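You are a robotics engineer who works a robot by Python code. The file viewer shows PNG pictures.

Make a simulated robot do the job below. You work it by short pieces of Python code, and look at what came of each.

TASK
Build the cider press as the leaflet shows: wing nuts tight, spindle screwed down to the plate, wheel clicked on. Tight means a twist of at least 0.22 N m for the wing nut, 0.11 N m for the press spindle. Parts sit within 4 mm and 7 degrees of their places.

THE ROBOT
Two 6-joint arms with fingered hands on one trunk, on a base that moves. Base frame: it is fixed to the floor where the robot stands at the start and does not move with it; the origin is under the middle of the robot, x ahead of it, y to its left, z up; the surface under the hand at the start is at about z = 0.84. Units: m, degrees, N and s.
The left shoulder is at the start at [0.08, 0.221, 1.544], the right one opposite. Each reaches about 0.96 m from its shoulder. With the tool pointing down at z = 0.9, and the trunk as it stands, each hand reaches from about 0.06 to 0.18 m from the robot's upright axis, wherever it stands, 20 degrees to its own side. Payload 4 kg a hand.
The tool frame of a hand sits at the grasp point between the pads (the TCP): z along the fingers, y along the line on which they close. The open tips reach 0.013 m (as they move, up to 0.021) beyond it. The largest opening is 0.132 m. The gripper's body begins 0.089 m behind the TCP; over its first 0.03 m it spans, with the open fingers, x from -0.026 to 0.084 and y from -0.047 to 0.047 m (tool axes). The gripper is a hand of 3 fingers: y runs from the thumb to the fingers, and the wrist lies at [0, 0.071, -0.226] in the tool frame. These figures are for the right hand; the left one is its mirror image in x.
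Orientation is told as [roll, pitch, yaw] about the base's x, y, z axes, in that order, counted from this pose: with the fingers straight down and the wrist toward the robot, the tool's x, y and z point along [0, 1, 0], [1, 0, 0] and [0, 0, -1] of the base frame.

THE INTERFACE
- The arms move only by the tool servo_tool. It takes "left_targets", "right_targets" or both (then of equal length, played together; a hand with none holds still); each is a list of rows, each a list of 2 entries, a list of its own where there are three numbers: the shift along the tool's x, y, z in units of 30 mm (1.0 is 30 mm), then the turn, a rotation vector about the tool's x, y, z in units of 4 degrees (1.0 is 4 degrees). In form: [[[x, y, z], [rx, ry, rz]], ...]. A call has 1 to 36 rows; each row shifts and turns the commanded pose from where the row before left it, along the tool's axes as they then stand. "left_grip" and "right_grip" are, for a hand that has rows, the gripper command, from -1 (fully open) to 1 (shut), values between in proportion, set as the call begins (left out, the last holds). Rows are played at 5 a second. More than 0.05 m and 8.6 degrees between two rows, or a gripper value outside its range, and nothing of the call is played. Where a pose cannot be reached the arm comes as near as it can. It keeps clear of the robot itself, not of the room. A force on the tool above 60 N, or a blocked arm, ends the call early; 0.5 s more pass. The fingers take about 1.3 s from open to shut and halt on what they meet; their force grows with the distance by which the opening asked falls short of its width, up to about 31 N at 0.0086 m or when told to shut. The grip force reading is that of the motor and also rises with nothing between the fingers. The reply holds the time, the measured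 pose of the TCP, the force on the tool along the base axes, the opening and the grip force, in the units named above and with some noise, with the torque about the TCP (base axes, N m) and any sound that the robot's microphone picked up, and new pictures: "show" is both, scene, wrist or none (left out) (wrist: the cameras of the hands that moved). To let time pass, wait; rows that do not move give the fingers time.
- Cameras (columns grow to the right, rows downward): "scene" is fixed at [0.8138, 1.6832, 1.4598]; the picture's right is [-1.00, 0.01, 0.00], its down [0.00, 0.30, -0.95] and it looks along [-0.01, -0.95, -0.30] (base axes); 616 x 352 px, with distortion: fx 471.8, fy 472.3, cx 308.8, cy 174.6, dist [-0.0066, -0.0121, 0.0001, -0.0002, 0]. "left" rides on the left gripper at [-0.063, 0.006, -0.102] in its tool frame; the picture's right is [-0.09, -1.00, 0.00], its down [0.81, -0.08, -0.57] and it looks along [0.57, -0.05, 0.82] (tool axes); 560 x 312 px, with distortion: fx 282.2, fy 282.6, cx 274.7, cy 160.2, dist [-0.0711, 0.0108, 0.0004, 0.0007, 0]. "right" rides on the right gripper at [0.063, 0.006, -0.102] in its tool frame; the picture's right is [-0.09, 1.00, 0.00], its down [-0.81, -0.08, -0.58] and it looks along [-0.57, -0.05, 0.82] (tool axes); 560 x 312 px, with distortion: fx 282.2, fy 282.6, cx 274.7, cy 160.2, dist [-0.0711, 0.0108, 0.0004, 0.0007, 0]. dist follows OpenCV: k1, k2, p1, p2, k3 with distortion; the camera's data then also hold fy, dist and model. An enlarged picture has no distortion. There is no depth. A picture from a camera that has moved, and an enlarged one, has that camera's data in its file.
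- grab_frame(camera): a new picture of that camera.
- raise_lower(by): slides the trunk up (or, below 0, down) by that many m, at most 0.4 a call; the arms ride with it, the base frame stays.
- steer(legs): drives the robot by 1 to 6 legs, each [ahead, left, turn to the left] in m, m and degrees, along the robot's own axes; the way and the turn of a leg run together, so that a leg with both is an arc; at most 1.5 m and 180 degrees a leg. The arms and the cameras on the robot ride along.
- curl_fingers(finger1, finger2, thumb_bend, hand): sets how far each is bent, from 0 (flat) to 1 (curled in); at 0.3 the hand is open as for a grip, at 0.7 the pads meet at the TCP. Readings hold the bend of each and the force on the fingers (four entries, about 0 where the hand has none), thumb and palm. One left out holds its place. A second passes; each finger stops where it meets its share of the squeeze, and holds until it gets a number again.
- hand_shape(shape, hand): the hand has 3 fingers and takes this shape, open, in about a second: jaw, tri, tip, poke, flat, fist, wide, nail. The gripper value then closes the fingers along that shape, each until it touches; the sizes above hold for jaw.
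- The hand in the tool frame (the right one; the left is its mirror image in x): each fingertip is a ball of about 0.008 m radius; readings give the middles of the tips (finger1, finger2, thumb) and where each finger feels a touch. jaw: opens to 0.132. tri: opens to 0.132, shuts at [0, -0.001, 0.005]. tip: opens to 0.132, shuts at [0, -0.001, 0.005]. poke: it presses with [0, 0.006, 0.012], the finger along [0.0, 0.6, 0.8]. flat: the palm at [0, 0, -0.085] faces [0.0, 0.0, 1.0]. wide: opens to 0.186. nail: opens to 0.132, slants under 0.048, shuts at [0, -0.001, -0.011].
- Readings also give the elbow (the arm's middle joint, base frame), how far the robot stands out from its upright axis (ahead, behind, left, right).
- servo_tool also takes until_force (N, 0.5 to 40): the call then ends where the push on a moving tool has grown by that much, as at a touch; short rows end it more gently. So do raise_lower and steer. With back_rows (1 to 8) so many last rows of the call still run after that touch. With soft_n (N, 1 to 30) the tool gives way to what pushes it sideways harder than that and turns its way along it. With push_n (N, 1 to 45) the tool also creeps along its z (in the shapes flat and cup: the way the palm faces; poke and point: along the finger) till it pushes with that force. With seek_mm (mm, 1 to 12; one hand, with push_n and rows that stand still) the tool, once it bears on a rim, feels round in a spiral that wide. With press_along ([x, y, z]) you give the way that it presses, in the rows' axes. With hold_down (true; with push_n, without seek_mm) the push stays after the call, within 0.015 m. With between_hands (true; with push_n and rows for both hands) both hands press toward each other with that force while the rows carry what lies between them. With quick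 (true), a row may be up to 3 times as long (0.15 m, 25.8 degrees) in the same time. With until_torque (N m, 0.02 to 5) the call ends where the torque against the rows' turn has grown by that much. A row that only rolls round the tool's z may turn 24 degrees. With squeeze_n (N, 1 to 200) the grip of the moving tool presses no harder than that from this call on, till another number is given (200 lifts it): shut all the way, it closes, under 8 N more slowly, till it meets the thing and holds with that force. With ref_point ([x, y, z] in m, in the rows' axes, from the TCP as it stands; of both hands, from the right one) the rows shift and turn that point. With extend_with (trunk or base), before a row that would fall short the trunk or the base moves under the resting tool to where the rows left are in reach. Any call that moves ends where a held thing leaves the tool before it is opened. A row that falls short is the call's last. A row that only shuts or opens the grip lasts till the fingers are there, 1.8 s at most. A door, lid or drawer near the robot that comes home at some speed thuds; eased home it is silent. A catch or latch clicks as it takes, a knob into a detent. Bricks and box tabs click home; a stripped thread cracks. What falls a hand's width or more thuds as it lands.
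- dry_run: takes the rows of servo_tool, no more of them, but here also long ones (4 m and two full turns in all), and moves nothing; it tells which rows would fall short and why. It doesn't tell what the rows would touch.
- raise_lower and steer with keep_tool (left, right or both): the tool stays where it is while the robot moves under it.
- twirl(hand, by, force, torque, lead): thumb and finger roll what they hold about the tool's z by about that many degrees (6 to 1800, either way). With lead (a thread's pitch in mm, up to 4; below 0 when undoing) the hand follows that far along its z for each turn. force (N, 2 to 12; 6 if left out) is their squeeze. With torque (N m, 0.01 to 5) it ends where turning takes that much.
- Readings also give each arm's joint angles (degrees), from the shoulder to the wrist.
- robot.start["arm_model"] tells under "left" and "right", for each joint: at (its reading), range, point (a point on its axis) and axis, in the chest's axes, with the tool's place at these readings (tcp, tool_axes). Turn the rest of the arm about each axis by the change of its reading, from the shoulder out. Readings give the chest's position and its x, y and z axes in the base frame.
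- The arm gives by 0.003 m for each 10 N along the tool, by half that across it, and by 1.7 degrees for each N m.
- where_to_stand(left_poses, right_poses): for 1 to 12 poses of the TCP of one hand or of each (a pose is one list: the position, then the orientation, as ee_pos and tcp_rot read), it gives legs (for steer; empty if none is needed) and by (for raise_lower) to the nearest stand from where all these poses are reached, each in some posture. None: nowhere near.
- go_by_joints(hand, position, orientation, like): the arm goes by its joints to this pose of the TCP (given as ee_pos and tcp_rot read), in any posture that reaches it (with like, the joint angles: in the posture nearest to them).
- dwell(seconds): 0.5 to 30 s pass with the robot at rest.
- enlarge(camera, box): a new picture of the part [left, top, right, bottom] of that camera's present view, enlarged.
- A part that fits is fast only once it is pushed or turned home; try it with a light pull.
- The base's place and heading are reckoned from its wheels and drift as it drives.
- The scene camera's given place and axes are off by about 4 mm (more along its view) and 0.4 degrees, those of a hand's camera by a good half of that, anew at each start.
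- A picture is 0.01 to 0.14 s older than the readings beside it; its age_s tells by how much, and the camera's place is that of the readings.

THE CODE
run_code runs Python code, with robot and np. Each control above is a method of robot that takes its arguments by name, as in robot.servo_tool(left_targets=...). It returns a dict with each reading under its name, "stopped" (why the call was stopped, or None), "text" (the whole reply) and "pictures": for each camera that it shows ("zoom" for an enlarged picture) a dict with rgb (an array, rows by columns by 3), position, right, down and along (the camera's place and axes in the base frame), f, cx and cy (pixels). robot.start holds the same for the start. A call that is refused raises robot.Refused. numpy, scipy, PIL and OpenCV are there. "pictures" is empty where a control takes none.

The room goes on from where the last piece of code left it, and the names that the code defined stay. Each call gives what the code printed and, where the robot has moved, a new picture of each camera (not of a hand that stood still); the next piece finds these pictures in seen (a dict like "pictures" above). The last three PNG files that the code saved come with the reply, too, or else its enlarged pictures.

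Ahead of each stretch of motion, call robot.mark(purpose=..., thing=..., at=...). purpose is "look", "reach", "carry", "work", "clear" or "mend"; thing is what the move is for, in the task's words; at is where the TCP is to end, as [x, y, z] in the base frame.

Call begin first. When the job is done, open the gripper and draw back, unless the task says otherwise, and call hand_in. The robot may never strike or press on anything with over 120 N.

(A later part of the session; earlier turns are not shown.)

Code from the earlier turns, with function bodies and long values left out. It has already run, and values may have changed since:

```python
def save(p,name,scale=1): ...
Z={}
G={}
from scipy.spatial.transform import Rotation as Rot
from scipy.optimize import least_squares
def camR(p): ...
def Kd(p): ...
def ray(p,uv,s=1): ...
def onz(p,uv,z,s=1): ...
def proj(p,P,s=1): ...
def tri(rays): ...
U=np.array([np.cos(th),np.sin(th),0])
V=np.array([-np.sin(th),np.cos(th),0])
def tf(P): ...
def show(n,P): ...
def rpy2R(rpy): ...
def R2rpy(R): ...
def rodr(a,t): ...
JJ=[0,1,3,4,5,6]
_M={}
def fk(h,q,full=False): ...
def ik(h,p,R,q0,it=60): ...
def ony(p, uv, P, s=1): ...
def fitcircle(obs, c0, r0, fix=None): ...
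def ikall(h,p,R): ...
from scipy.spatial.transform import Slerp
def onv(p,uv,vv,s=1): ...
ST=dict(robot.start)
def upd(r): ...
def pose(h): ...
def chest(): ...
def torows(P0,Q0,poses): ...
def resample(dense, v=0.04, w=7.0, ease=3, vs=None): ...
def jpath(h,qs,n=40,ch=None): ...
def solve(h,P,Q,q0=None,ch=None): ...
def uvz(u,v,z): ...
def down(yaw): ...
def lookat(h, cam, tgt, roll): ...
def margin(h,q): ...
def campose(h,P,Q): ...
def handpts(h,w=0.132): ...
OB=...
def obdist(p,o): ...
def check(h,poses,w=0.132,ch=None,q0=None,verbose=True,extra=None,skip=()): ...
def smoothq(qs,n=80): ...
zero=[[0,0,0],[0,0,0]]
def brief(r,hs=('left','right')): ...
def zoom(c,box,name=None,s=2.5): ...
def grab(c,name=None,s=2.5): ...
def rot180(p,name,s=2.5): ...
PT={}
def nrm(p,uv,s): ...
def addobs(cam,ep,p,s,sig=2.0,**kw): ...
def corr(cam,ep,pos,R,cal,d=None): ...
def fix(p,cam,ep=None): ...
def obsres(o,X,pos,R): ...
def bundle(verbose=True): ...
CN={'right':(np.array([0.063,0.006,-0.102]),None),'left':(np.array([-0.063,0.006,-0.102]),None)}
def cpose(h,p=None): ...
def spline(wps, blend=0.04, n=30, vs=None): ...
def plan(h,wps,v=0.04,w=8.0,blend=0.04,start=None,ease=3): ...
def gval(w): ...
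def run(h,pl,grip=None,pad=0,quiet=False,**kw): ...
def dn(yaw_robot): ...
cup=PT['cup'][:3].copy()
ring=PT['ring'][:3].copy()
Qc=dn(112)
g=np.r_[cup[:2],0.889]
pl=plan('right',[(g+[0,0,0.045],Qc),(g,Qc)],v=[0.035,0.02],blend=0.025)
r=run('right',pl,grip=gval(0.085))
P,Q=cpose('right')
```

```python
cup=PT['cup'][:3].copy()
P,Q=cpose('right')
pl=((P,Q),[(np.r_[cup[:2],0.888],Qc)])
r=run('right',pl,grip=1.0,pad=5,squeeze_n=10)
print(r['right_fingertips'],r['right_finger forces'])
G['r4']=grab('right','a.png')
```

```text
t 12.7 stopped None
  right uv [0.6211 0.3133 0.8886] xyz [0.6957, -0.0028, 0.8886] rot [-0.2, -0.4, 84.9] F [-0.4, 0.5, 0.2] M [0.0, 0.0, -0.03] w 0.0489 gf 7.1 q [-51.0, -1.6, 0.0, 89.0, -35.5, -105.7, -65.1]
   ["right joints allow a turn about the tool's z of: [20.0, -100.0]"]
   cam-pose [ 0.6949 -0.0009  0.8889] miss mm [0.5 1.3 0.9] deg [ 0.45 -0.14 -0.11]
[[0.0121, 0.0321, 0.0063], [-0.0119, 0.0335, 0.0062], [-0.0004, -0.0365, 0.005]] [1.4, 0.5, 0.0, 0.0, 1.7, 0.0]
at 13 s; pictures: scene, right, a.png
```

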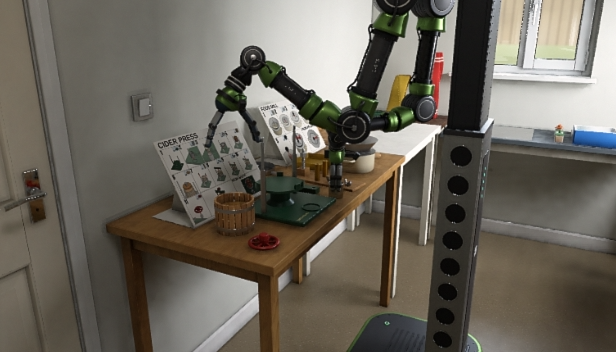

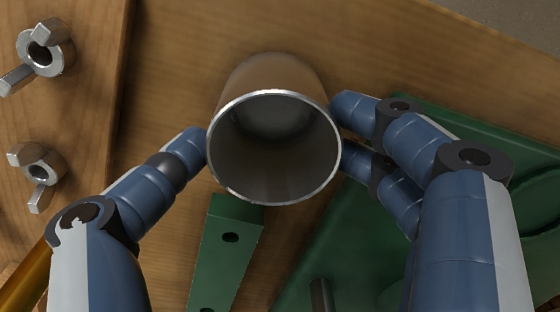

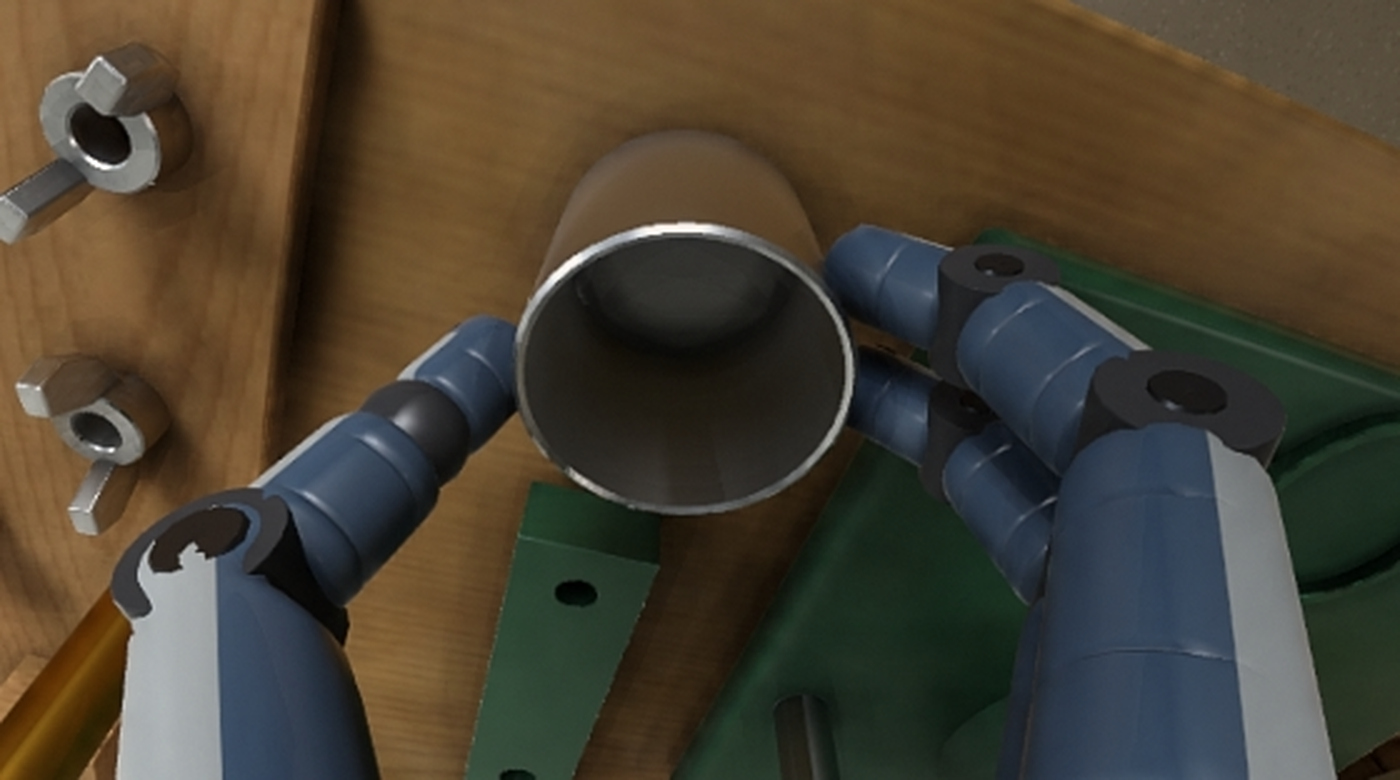

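```python
def cpose(h,p=None):
    p=p or grab(h); Q=camR(p)@CN[h][1].T; P=p['position']-Q@CN[h][0]; P2,Q2=pose(h)
    return (P+P2)/2,Rot.from_matrix(np.array([Q,Q2])).mean().as_matrix()
def shot(h,box=None,name=None,s=2.5):
    # picture whose pose is the mean of the two readings
    p=grab(h,name,s) if box is None else zoom(h,box,name,s)
    P,Q=cpose(h,p); q=dict(p); R=Q@CN[h][1]; q.update(position=P+Q@CN[h][0],right=R[:,0],down=R[:,1],along=R[:,2]); return q
ring=PT['ring'][:3].copy()
s=cpose('right'); P=s[0]
hov=np.r_[ring[:2]+(Qc@np.array([0,0.001,0]))[:2],0.8885+0.031]
pl=plan('right',[(P+[0,0,0.042],Qc),(hov+[0,0,0.012],Qc),(hov,Qc)],v=[0.02,0.035,0.012],blend=[0.015,0.012],start=s)
pl=(s,[s]+pl[1])
check('right',pl[1],w=0.056,skip=['cup'],extra=np.array([[0,0,0.019,0.028]]))
robot.mark(purpose='carry',thing='cup',at=(hov-[0,0,0.013]).tolist())
r=run('right',pl,grip=1.0,squeeze_n=20,pad=1)
print(r['right_fingertips'],r['right_finger forces'])
G['r5']=shot('right',[190,10,370,220],'a.png')
Z[14]=zoom('scene',[280,175,345,222],'b.png')
```

```text
right 11 rows; ik err 0.0001 margin 1 jump 9 q [ -63.   27.    0.   56.  -31. -109.  -52.] [('table', (0.002, 0)), ('base', (0.007, 10)), ('plat', (0.022, 10)), ('postR', (0.088, 5)), ('postL', (0.11, 10))]
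t 15.4 stopped None
  right uv [0.629 0.503 0.918] xyz [0.7888, 0.1626, 0.918] rot [-0.1, 0.1, 84.9] F [-0.2, 0.1, 0.3] M [0.02, 0.02, 0.0] w 0.0479 gf 20.4 q [-63.5, 25.8, 0.0, 57.3, -30.9, -109.2, -51.9]
   ["right joints allow a turn about the tool's z of: [20.0, -120.0]"]
   cam-pose [0.7882 0.1634 0.9179] miss mm [-0.7  0.3 -1.6] deg [-0.15 -0.1  -0.06]
[[0.0114, 0.0312, 0.0052], [-0.0113, 0.032, 0.0056], [0.0003, -0.0329, 0.0028]] [9.1, 10.0, 0.0, 0.1, 18.7, 0.0]
at 15 s; pictures: scene, right, a.png, b.png
```

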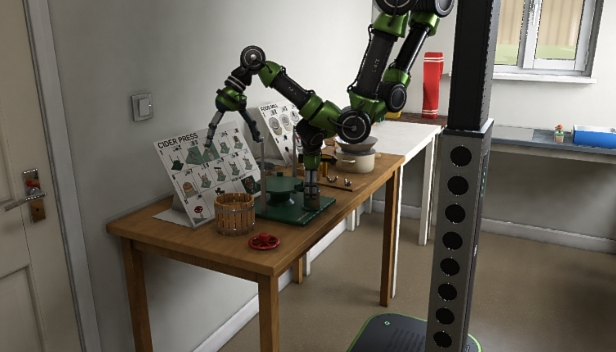

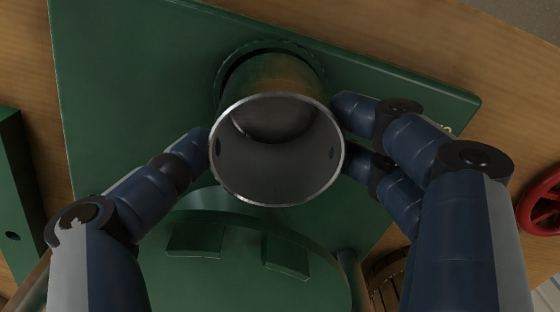

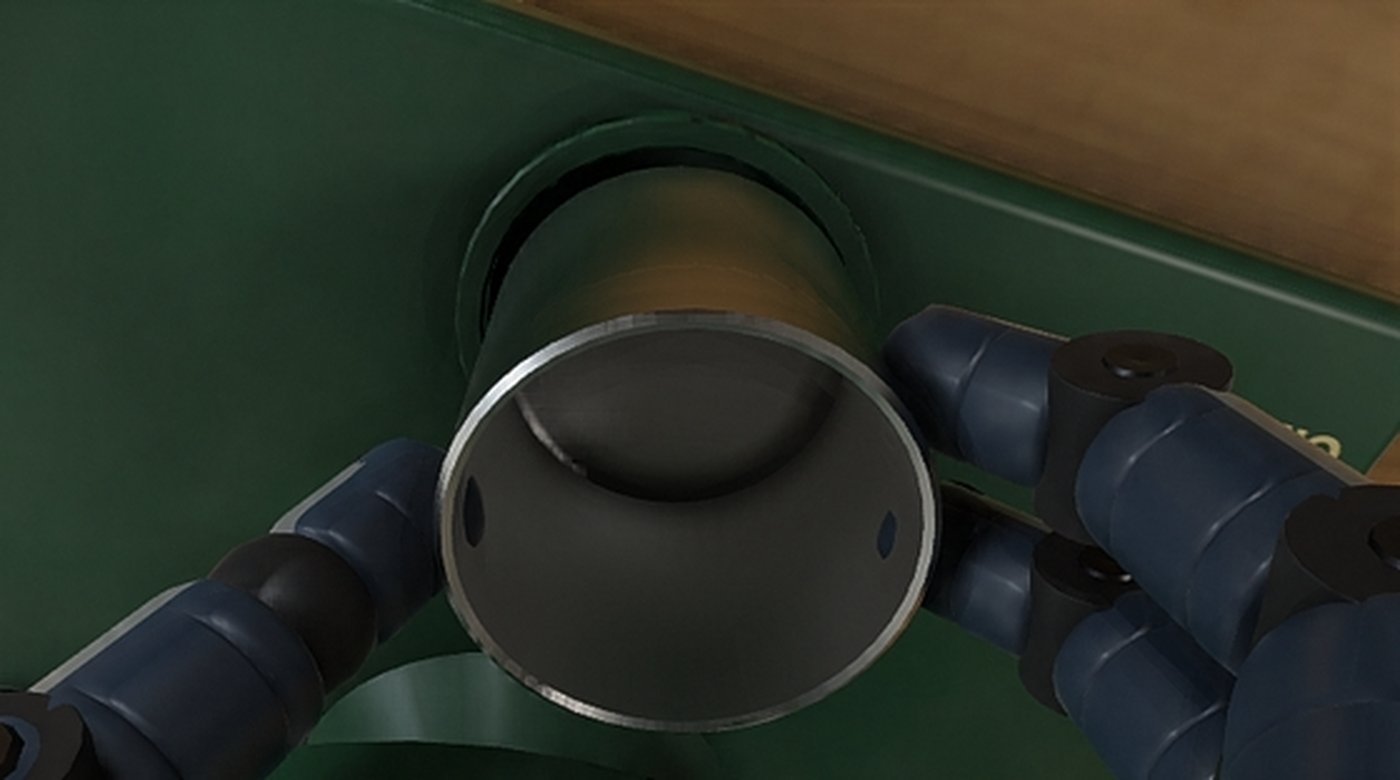

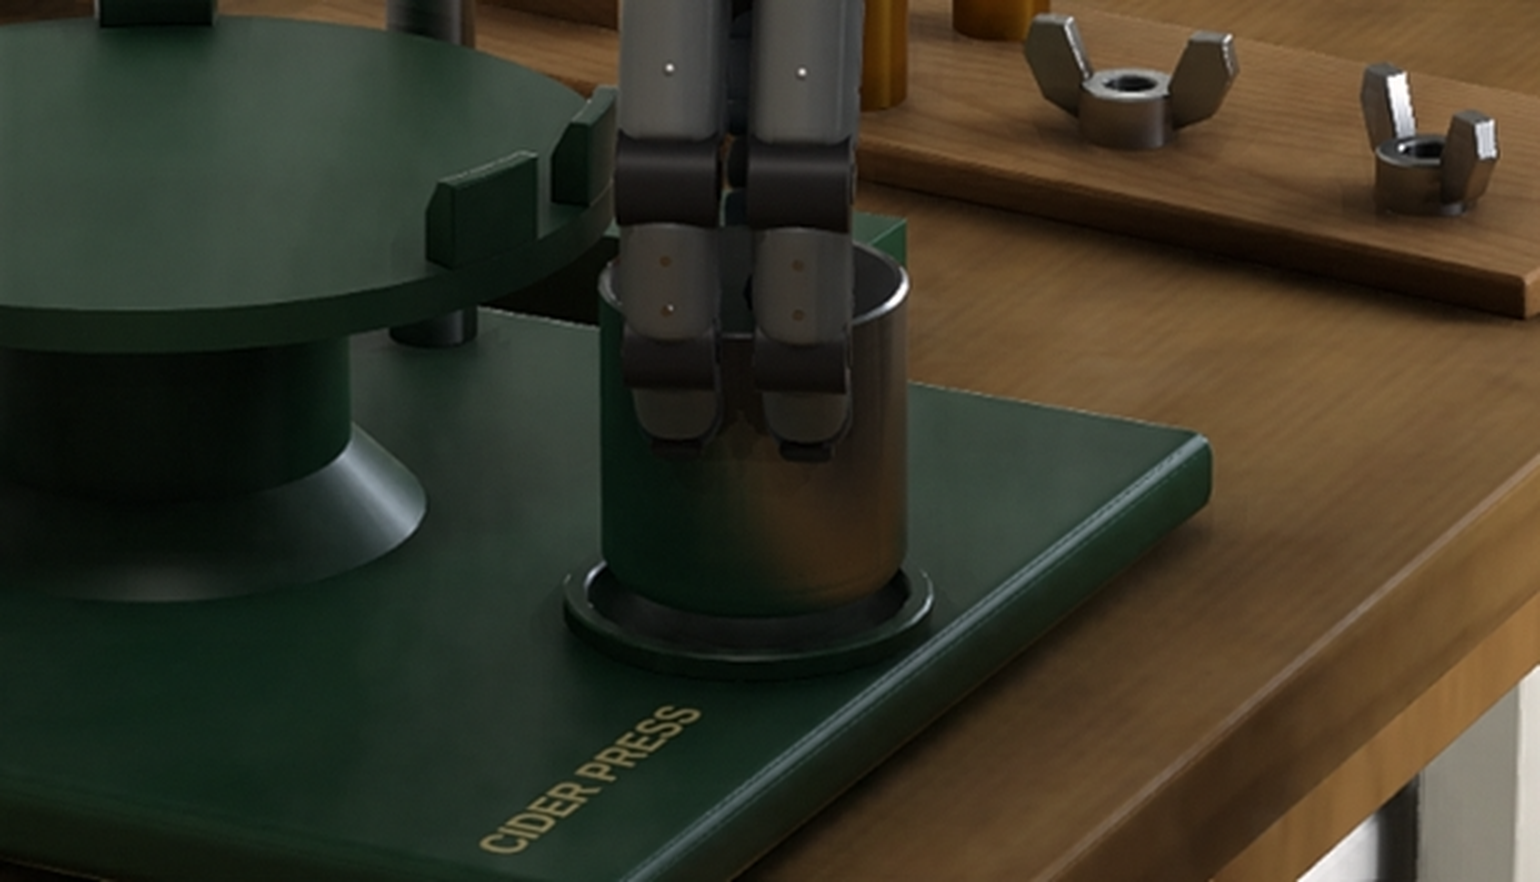

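```python
def circ(obs,X0,free=(0,1,2,3),quiet=False):
    # obs: (cam,pic,scale,pts); fits a horizontal circle (or point) with the present calibration
    L=[]
    for cam,p,s,pts in obs:
        q=fix(p,cam); L.append((dict(n=nrm(p,pts,s),sig=1/s/p['f']),q['position'],camR(q)))
    X=np.array(X0,float); free=[f for f in free if f<len(X)]
    def res(x):
        X[free]=x; return np.concatenate([obsres(o,X,pos,R) for o,pos,R in L])
    o=least_squares(res,X[free].copy(),x_scale=1e-3); X[free]=o.x
    if not quiet: print('fit',X,'uv',tf(X[:3])[:2],'rms px %.1f'%np.sqrt(np.mean(o.fun**2)))
    return X.copy()
c1=circ([('right',G['r5'],2.5,[(436,510),(690,311),(941,520),(690,732),(510,372),(865,372),(870,668),(505,668)]),('scene',Z[14],2.5,[(598,290),(910,287)])],[.788,.163,.925,.0281],(0,1,2))
r1=circ([('right',G['r5'],2.5,[(482,318),(520,222),(660,147),(800,195),(845,262)]),('scene',Z[14],2.5,[(585,598),(912,598),(748,648)])],PT['ring'],(0,1,2))
print((c1-r1)*1000)
```

```text
fit [0.7888 0.1641 0.9256 0.0281] uv [0.6283 0.5043] rms px 2.7
fit [0.789  0.1615 0.8656 0.0296] uv [0.6297 0.5021] rms px 2.2
[-0.2156  2.6141 60.0194 -1.4797]
at 15 s; pictures: none, as the robot has not moved
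```

```python
s=cpose('right'); P,Q=s
d=np.array([0.0005,-0.0022,0])
ps=[(P+d+[0,0,-0.001],Q)]+[(P+d+[0,0,-0.001-0.0025*i],Q) for i in range(1,7)]
r=run('right',(s,ps),until_force=4)
Z[14]=zoom('scene',[280,175,345,222],'b.png')
G['r6']=shot('right',[190,10,370,220],'a.png')
```

```text
t 17.4 stopped stopped in row 7 (right hand): the force on the tool changed by as much as was asked; the commanded pose now lies on the row's line, as far along as the tool got
  right uv [0.6316 0.5033 0.9076] xyz [0.7913, 0.1617, 0.9076] rot [-0.1, 0.1, 84.9] F [-0.6, -0.1, 0.8] M [0.01, 0.0, -0.02] w 0.0479 gf 20.1 q [-63.2, 26.3, 0.0, 54.8, -30.6, -107.3, -51.1]
   ["right joints allow a turn about the tool's z of: [30.0, -120.0]", "stopped in row 7 (right hand): the force on the tool changed by as much as was asked; the commanded pose now lies on the row's line, as far along as the tool got"]
   cam-pose [0.7904 0.1614 0.9075] miss mm [1.8 0.2 5.6] deg [0.06 0.04 0.  ]
at 17 s; pictures: scene, right, b.png, a.png
```

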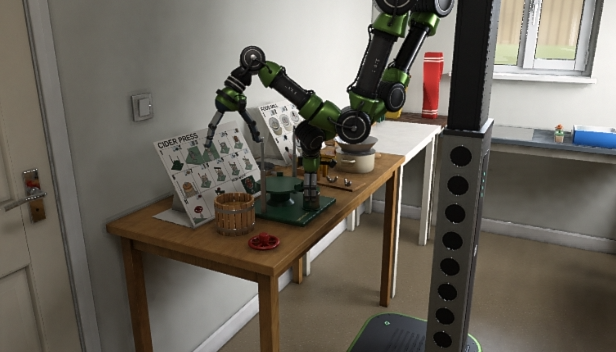

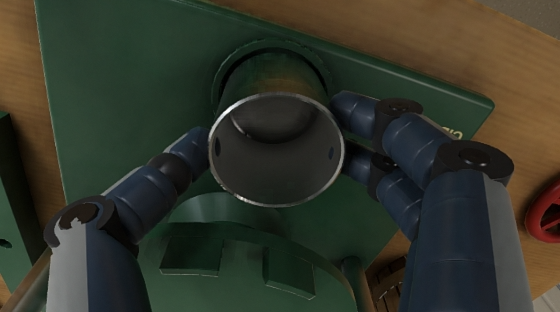

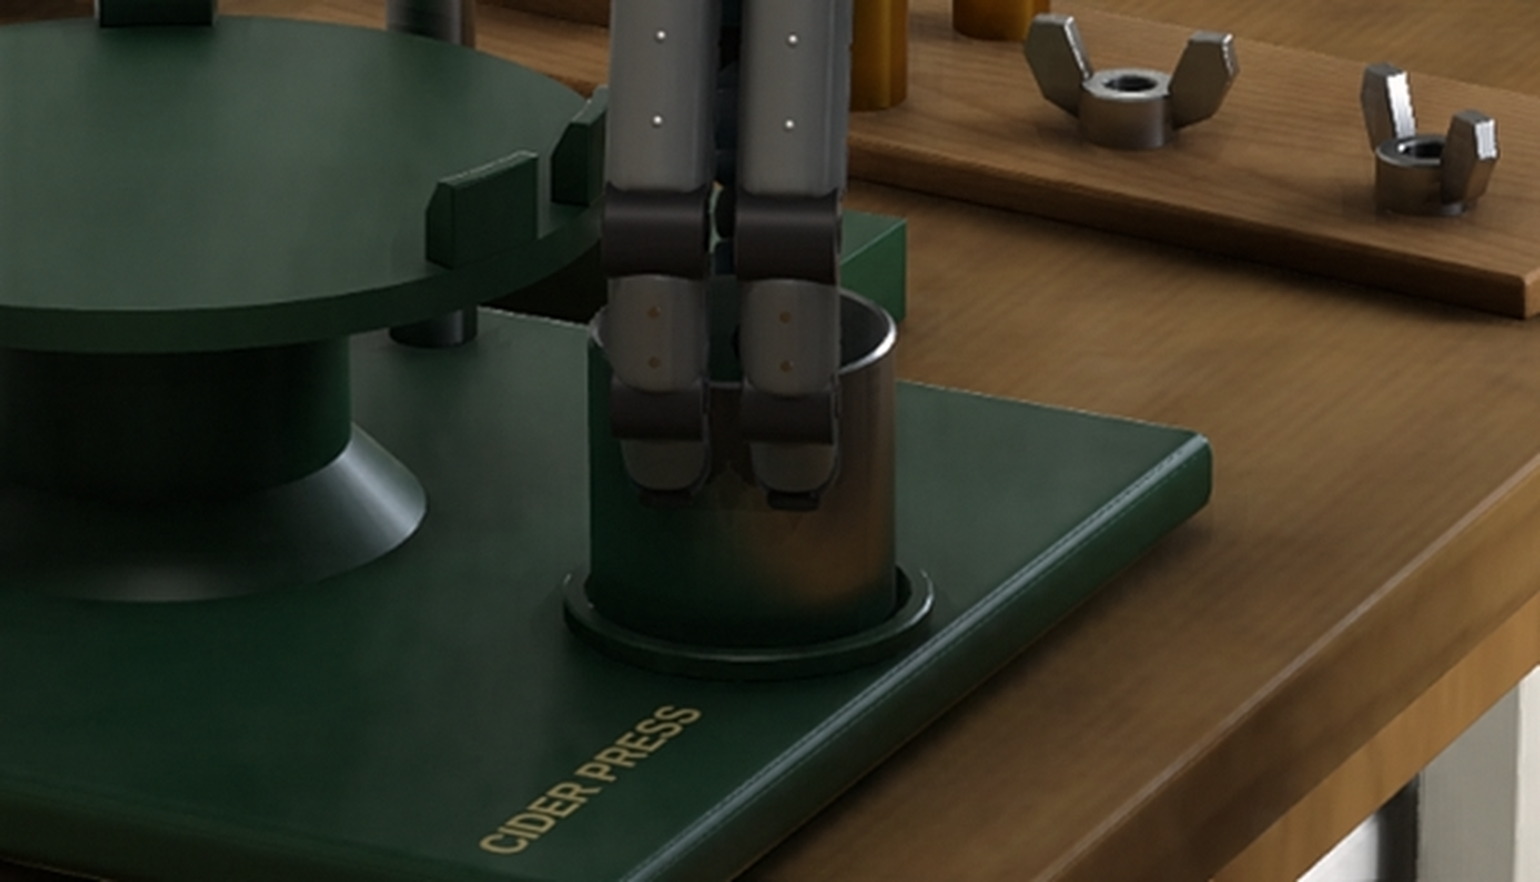

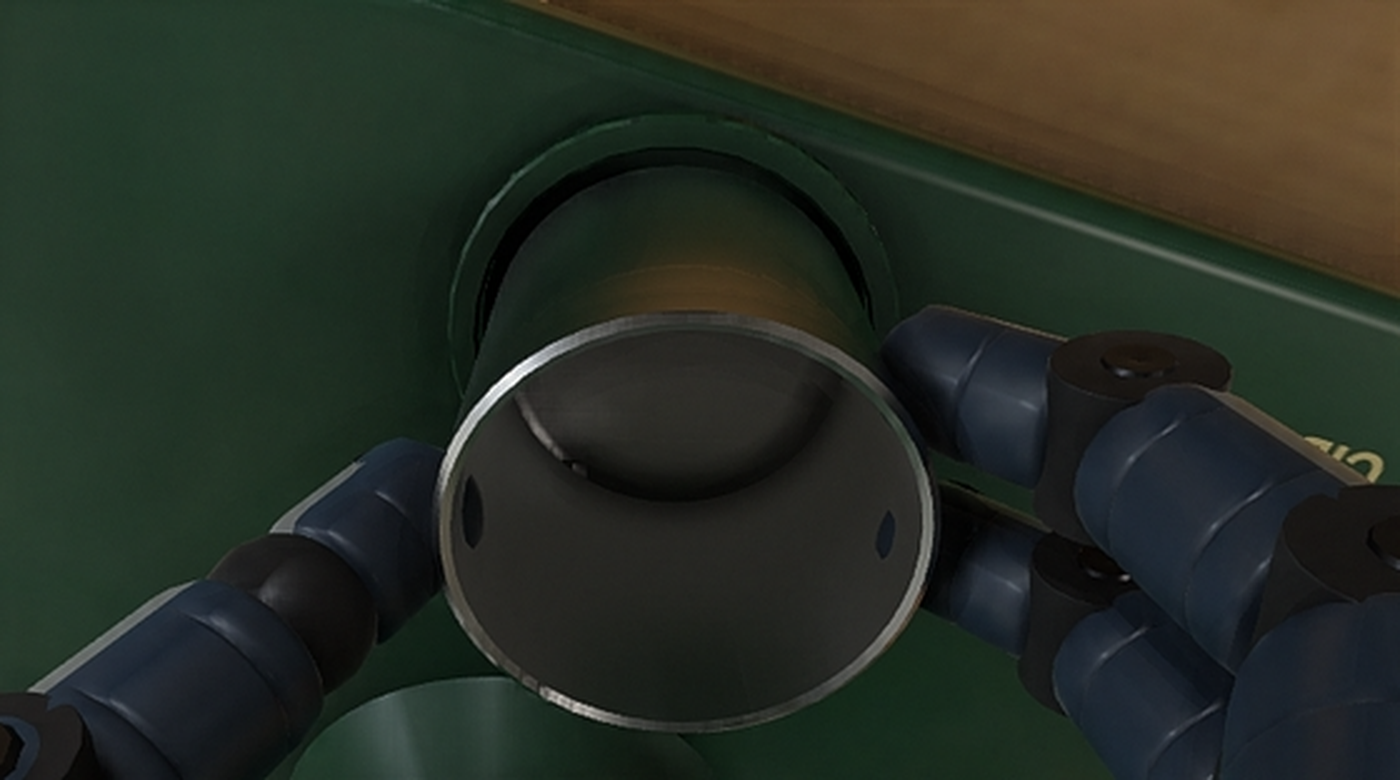

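```python
ctr=(PT['shL']+PT['shR'])/2; print(tf(ctr))
OB.update(postL=('cyl',0.7547,0.6078,0.009,1.12),postR=('cyl',0.7528,0.3932,0.009,1.12),plat=('cyl',0.7538,0.5005,0.088,0.945),base=('box',0.592,0.86,0.373,0.63,0.865),cup=('cyl',0.6295,0.5025,0.029,0.915),
  spindle=('cyl',0.843,0.152,0.014,0.97),slA=('cyl',0.7486,0.1318,0.011,0.922),slB=('cyl',0.756,0.191,0.011,0.922),basket=('cyl',0.797,0.717,0.065,0.942),wheel=('cyl',0.649,0.782,0.048,0.874),mill=('cyl',0.71,-0.11,0.105,0.975),crank=('cyl',0.70,-0.125,0.06,1.06))
def jplan(h,qs,v=0.045,w=8.0,pre=(),post=(),start=None,vpre=0.02,vpost=0.02,end=None):
    # straight pieces pre/post around a smooth joint-space piece; model error is blended out
    s=start or cpose(h); a=pre[-1] if len(pre) else s
    qa,e=solve(h,*a); d=jpath(h,smoothq([qa]+list(qs)),1)
    eP=a[0]-d[0][0]; eR=Rot.from_matrix(a[1]@d[0][1].T).as_rotvec(); n=len(d)
    d=[(P+eP*(1-i/(n-1)),Rot.from_rotvec(eR*(1-i/(n-1))).as_matrix()@Q) for i,(P,Q) in enumerate(d)]
    A=spline([s]+list(pre),0.01)[0][:-1] if len(pre) else []; B=spline([d[-1]]+list(post),0.01)[0][1:] if len(post) else []
    vs=np.r_[[vpre]*len(A),np.minimum(v,np.minimum(vpre+np.arange(n)*0.002 if len(A) else 9,vpost+np.arange(n)[::-1]*0.002 if len(B) else 9))*np.ones(n),[vpost]*len(B)]
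    return s,resample(A+d+B,w=w,vs=vs)
s=cpose('right'); P,Q=s
qE,e=solve('right',uvz(0.66,-0.27,1.11),dn(72),[40,0,0,118,-45,-108,-110]); print(qE,e)
q1=np.array([-62,24,0,85,-33,-112,-62.]); q2=np.array([-10,5,0,130,-42,-110,-100.])
pl=jplan('right',[q1,q2,qE],pre=[(P+[0,0,0.025],Q)])
check('right',pl[1],w=0.08)
for P_,Q_ in pl[1][::2]: print(tf(P_),(R2rpy(Rot.from_euler('z',27,degrees=True).as_matrix()@Q_)).round(0))
print(robot.dry_run(right_targets=torows(*pl[0],pl[1]))['text'])
```

```text
[0.7538 0.5005 1.0096]
[  42.4515   13.7727    0.      107.4403  -36.4036  -99.84   -127.9578] 8.653971608140671e-07
right 26 rows; ik err 0.0000 margin 4 jump 7 q [  42.   14.    0.  107.  -36. -100. -128.] [('postR', (-0.017, 6)), ('plat', (0.005, 2)), ('cup', (0.009, 0)), ('base', (0.034, 0)), ('crank', (0.04, 23))]
[0.631  0.5027 0.9141] [ -0.   0. 112.]
[0.6381 0.5106 0.9465] [ -2.  -1. 112.]
[0.688  0.5035 0.9997] [ -7.  -6. 113.]
[0.7467 0.4511 1.0409] [-11.  -9. 111.]
[0.7924 0.3803 1.0698] [-13.  -9. 108.]
[0.8239 0.2997 1.0913] [-15.  -8. 104.]
[0.8407 0.2135 1.1073] [-15.  -7. 100.]
[0.8429 0.1251 1.1185] [-15.  -5.  96.]
[0.831  0.037  1.1253] [-14.  -3.  91.]
[ 0.8056 -0.0485  1.1278] [-11.  -2.  86.]
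[ 0.7677 -0.1293  1.1261] [-8. -0. 82.]
[ 0.7187 -0.2036  1.1202] [-4.  0. 77.]
[ 0.6704 -0.2595  1.112 ] [-1.  0. 73.]
every row is in reach
right fingertips at the last pose, as now bent (base frame): [[0.479, -0.512, 1.106], [0.497, -0.528, 1.106], [0.442, -0.566, 1.108]]
at 17 s; pictures: scene
```

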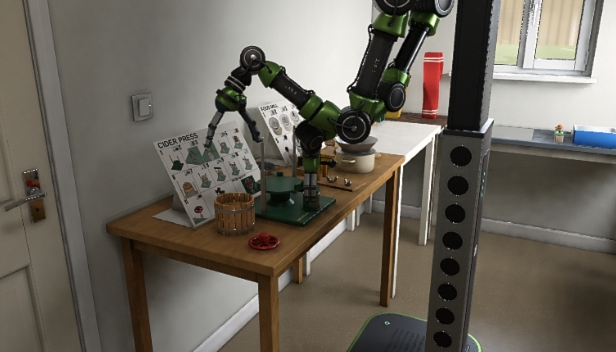

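```python
from math import comb
def fkb(h,qs):
    at,pt,ax,tcp,T,rg=_M[h]; n=len(qs); R=np.tile(np.eye(3),(n,1,1)); t=np.zeros((n,3)); pts=[]
    for j in JJ:
        pts.append(R@pt[j]+t); Rj=Rot.from_rotvec(np.radians(qs[:,j]-at[j])[:,None]*ax[j]).as_matrix(); tj=pt[j]-Rj@pt[j]
        t=np.einsum('nij,nj->ni',R,tj)+t; R=R@Rj
    return R@tcp+t,R@T,np.stack(pts,1)
def optpath(h,A,B,qb0=None,w=0.132,extra=None,skip=(),clear=0.03,level=0.0,init=None,ch=None,qa0=None):
    c,C=ch or chest(); qa,ea=solve(h,*A,qa0,(c,C)); qb,eb=solve(h,*B,qa if qb0 is None else qb0,(c,C))
    if max(ea,eb)>2e-3: print('!! end pose ik error',ea,eb,qa,qb)
    k=6; n=36; ts=np.linspace(0,1,n); W=np.array([[comb(k,i)*t**i*(1-t)**(k-i) for i in range(k+1)] for t in ts])
    hp=handpts(h,w); hp=hp if extra is None else np.vstack([hp,extra]); rg=_M[h][5]
    obs=[o for m,o in OB.items() if m not in skip]
    def ev(x,W=W):
        K=np.zeros((k+1,7)); K[0]=qa;K[-1]=qb; K[1:-1][:,JJ]=x.reshape(-1,6); qs=W@K
        P,Q,jp=fkb(h,qs); return qs,P@C.T+c,C@Q,jp@C.T+c
    def dist(P,Q,jp):
        pts=np.einsum('nij,mj->nmi',Q,hp[:,:3])+P[:,None]; tt=np.linspace(0,1,6)[None,:,None]
        pts=np.concatenate([pts,jp[:,2:3]*(1-tt)+jp[:,4:5]*tt],1); rad=np.r_[hp[:,3],[0.05]*6]
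        p=np.stack([pts@U,pts@V,pts[...,2]],-1).reshape(-1,3)
        return np.stack([(obdist(p,o).reshape(len(P),-1)-rad).min(1) for o in obs],1)
    x0=np.array([(qa*(1-i/k)+qb*i/k)[JJ] for i in range(1,k)]).ravel()
    _,P,Q,jp=ev(x0); D=dist(P,Q,jp)
    need=np.minimum(clear,np.minimum(D[0][None]+ts[:,None]*0.15,D[-1][None]+(1-ts)[:,None]*0.15))
    mg=np.minimum(4,np.minimum(margin(h,qa)+ts*20,margin(h,qb)+(1-ts)*20))
    def res(x):
        qs,P,Q,jp=ev(x); R=Rot.from_matrix(Q); dr=(R[1:]*R[:-1].inv()).as_rotvec(); dP=np.diff(P,axis=0)
        lim=np.maximum(0,np.maximum(rg[JJ,0]+mg[:,None]-qs[:,JJ],qs[:,JJ]-rg[JJ,1]+mg[:,None]))
        return np.concatenate([dP.ravel()*10,dr.ravel()*2.5,np.diff(dP,axis=0).ravel()*20,lim.ravel()*0.1,np.maximum(0,need-dist(P,Q,jp)).ravel()*40,Q[:,:2,2].ravel()*level,np.diff(qs[:,JJ],axis=0).ravel()*0.005])
    if init is not None:
        # start from the straight line bent by a given offset
        xs=[];q=qa; sl=Slerp([0,1],Rot.from_matrix(np.array([A[1],B[1]])))
        for i in range(1,k):
            f=i/k; q,_=solve(h,A[0]*(1-f)+B[0]*f+np.array(init)*min(1,1.6*np.sin(np.pi*f)),sl(f).as_matrix(),qa*(1-f)+qb*f,(c,C)); xs.append(q[JJ])
        x0=np.array(xs).ravel()
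    o=least_squares(res,x0,x_scale=10,max_nfev=60)
    t2=np.linspace(0,1,100); W2=np.array([[comb(k,i)*t**i*(1-t)**(k-i) for i in range(k+1)] for t in t2])
    qs,P,Q,jp=ev(o.x,W2); return list(zip(P,Q))
def oplan(h,pre,post,v=0.048,w=8.2,vpre=0.02,vpost=0.02,start=None,hw=0.132,rnd=0.012,**kw):
    # pre: straight waypoints from here; post: straight waypoints to the end (its first is where the free piece ends)
    s=start or cpose(h); a=pre[-1] if len(pre) else s
    d=optpath(h,a,post[0],w=hw,**kw); n=len(d)
    A=spline([s]+list(pre),0.01)[0][:-1] if len(pre) else []; B=spline(list(post),0.01)[0][1:] if len(post)>1 else []
    d[0]=a; d[-1]=post[0]
    al=A+d+B; Ps=np.array([x[0] for x in al]); sl=np.r_[0,np.cumsum(np.linalg.norm(np.diff(Ps,axis=0),axis=1))]
    s0=sl[len(A)]; s1=sl[len(A)+n-1]
    vs=np.minimum(v,np.minimum(vpre+np.maximum(0,sl-s0)*0.5 if len(A) else 9,vpost+np.maximum(0,s1-sl)*0.5 if len(B) else 9))*np.ones(len(al))
    return s,resample(al,w=w,vs=vs)
def lst(pl,k=2):
    for P_,Q_ in pl[1][::k]+[pl[1][-1]]: print('   ',tf(P_).round(3),(R2rpy(Rot.from_euler('z',27,degrees=True).as_matrix()@Q_)).round(0))
def dry(h,pl):
    rows=torows(*pl[0],pl[1])
    if len(rows)>36:
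        ps=pl[1][1::2]+[pl[1][-1]]; rows=torows(*pl[0],ps)
    t=robot.dry_run(**{h+'_targets':rows})['text'].split('\n'); t=[l for l in t if 'fingertips' not in l]; print('dry:',t); return 'every row' in t[0]
import time; t0=time.time()
pl=oplan('right',[(P+[0,0,0.025],Q)],[(uvz(0.66,-0.27,1.11),dn(72))],hw=0.08,qb0=qE,init=-0.03*U+[0,0,0.04],clear=0.04)
print(time.time()-t0); check('right',pl[1],w=0.08); lst(pl); dry('right',pl)
```

```text
1.9803969860076904
right 21 rows; ik err 0.0001 margin 4 jump 14 q [  42.   14.    0.  107.  -36. -100. -128.] [('cup', (0.009, 0)), ('plat', (0.014, 0)), ('base', (0.034, 0)), ('crank', (0.039, 14)), ('table', (0.059, 0))]
    [0.631 0.503 0.914] [ -0.   0. 112.]
    [0.635 0.487 0.941] [ -1.  -2. 113.]
    [0.643 0.406 0.969] [ -6.  -6. 114.]
    [0.649 0.315 0.99 ] [ -8.  -6. 111.]
    [0.651 0.226 1.018] [ -8.  -5. 106.]
    [0.649 0.14  1.056] [ -7.  -4. 101.]
    [0.646 0.054 1.092] [-6. -2. 95.]
    [ 0.646 -0.037  1.114] [-4. -1. 88.]
    [ 0.651 -0.13   1.12 ] [-2.  0. 81.]
    [ 0.657 -0.224  1.114] [-1. -0. 75.]
    [ 0.66 -0.27  1.11] [ 0.  0. 72.]
    [ 0.66 -0.27  1.11] [ 0.  0. 72.]
dry: ['every row is in reach']
at 17 s; pictures: scene
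```

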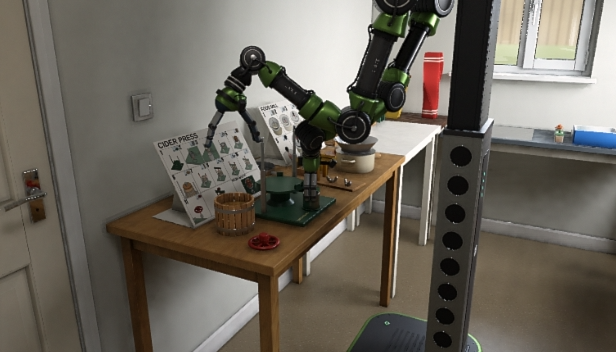

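```python
pl=oplan('right',[(P+[0,0,0.036],Q)],[(uvz(0.66,-0.27,1.11),dn(72))],hw=0.08,qb0=qE,init=-0.03*U+[0,0,0.04],clear=0.045)
check('right',pl[1],w=0.08)
robot.mark(purpose='clear',thing='cup',at=(P+[0,0,0.036]).tolist())
r=upd(robot.servo_tool(right_targets=[zero],right_grip=gval(0.078))); brief(r,('right',))
robot.mark(purpose='reach',thing='strainer',at=uvz(0.66,-0.27,1.11).tolist())
r=run('right',pl)
G['r7']=shot('right',None,'a.png')
Z[15]=zoom('scene',[280,175,345,222],'b.png')
```

```text
right 22 rows; ik err 0.0001 margin 2 jump 13 q [  42.   14.    0.  107.  -36. -100. -128.] [('cup', (0.009, 0)), ('plat', (0.014, 0)), ('base', (0.034, 0)), ('crank', (0.045, 19)), ('table', (0.059, 0))]
t 18.8 stopped None
  right uv [0.6312 0.5021 0.9079] xyz [0.7903, 0.1608, 0.9079] rot [-0.1, 0.1, 84.9] F [1.0, -0.6, 0.1] M [-0.01, 0.01, 0.0] w 0.078 gf 0.1 q [-63.2, 26.2, 0.0, 55.0, -30.7, -107.4, -51.1]
   ["right joints allow a turn about the tool's z of: [30.0, -120.0]"]
t 24.3 stopped None
  right uv [ 0.6632 -0.2686  1.111 ] xyz [0.469, -0.5404, 1.111] rot [-0.2, 0.0, 45.3] F [-0.6, 0.2, 0.2] M [-0.02, -0.01, 0.0] w 0.0778 gf 0.2 q [42.3, 13.4, 0.0, 108.7, -36.1, -100.3, -128.2]
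   ["right joints allow a turn about the tool's z of: [20.0, -50.0]"]
   cam-pose [ 0.4691 -0.5395  1.1109] miss mm [3.6 0.7 0.9] deg [-0.1  -0.16  0.35]
at 24 s; pictures: scene, right, a.png, b.png
```

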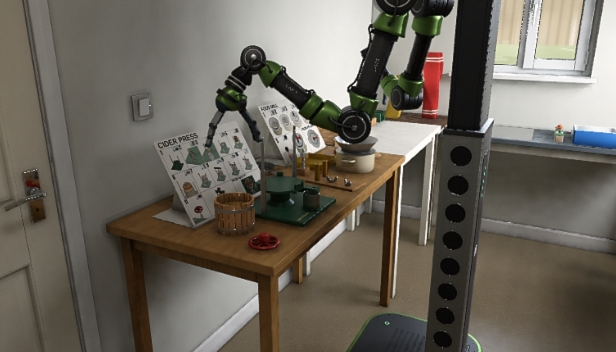

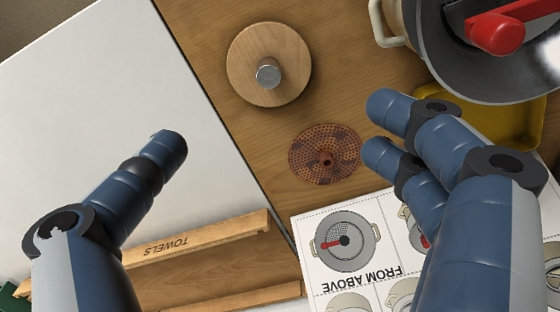

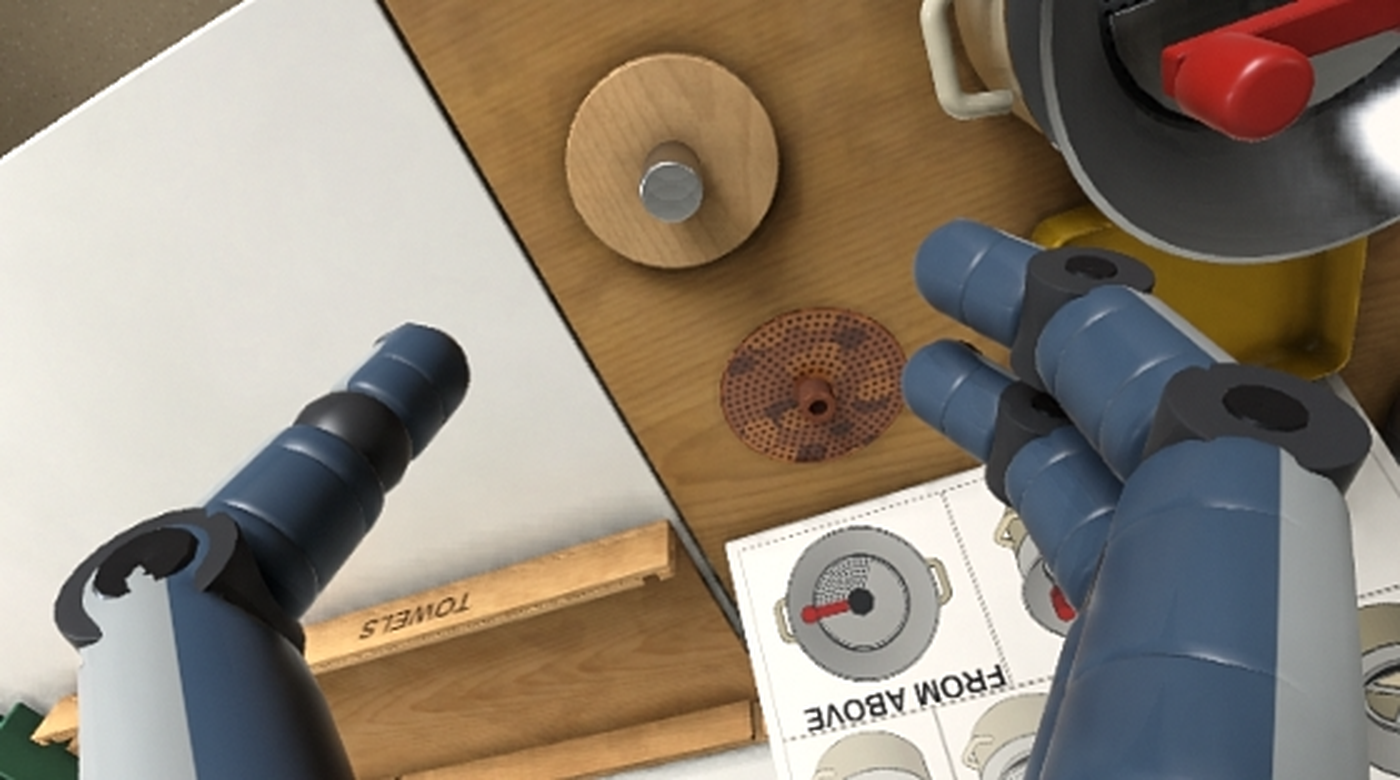

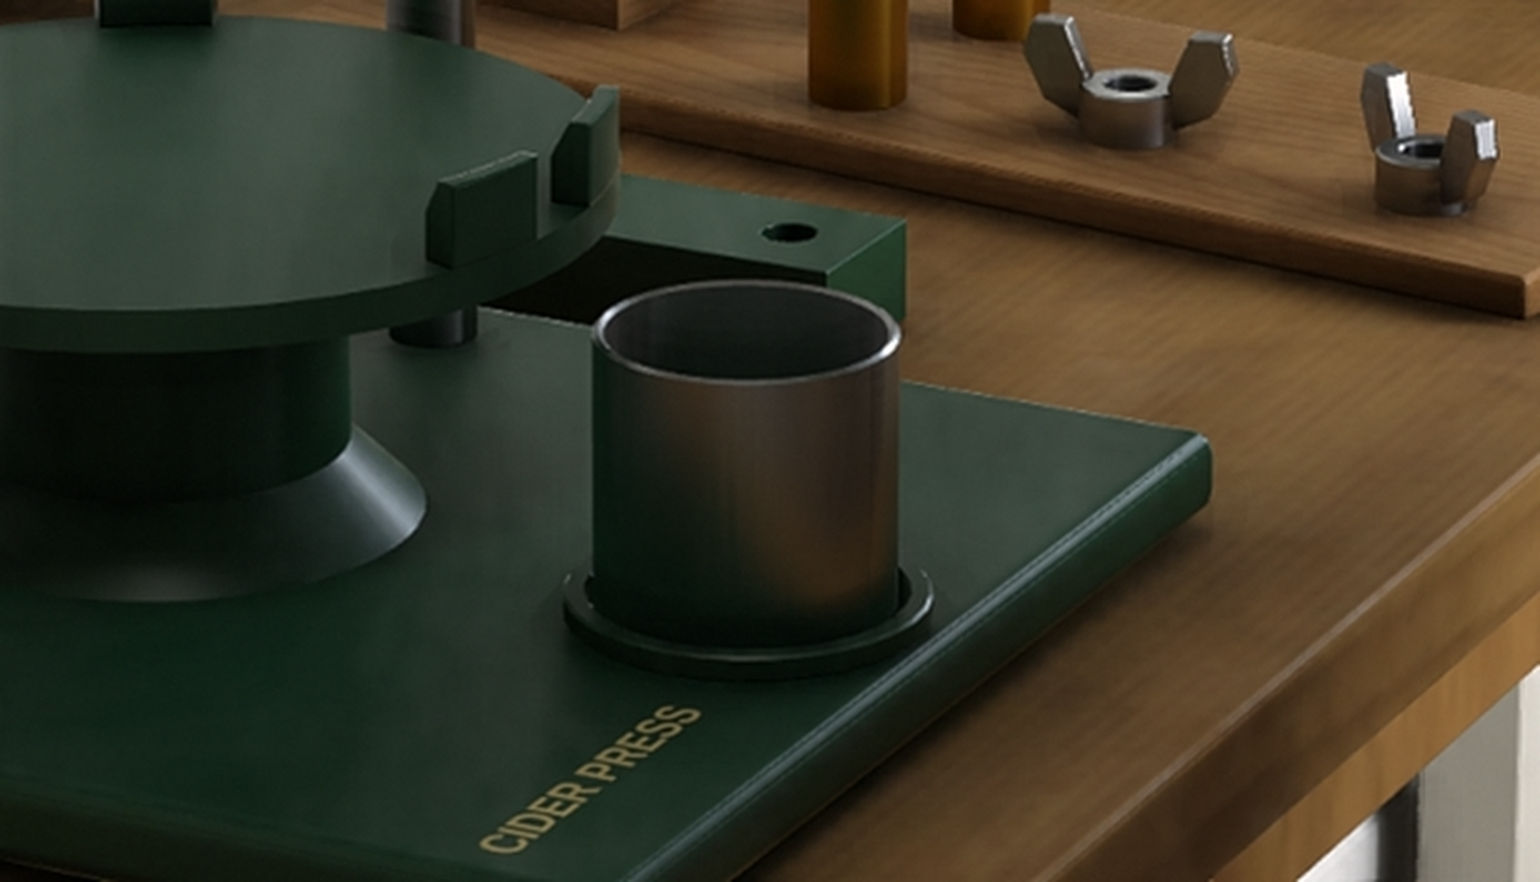

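```python
zoom('scene',[490,90,616,175],'a.png',2)
zoom('scene',[340,60,460,150],'b.png',2)
zoom('scene',[100,180,400,352],'c.png',2);
```

```text
at 24 s; pictures: a.png, b.png, c.png
```

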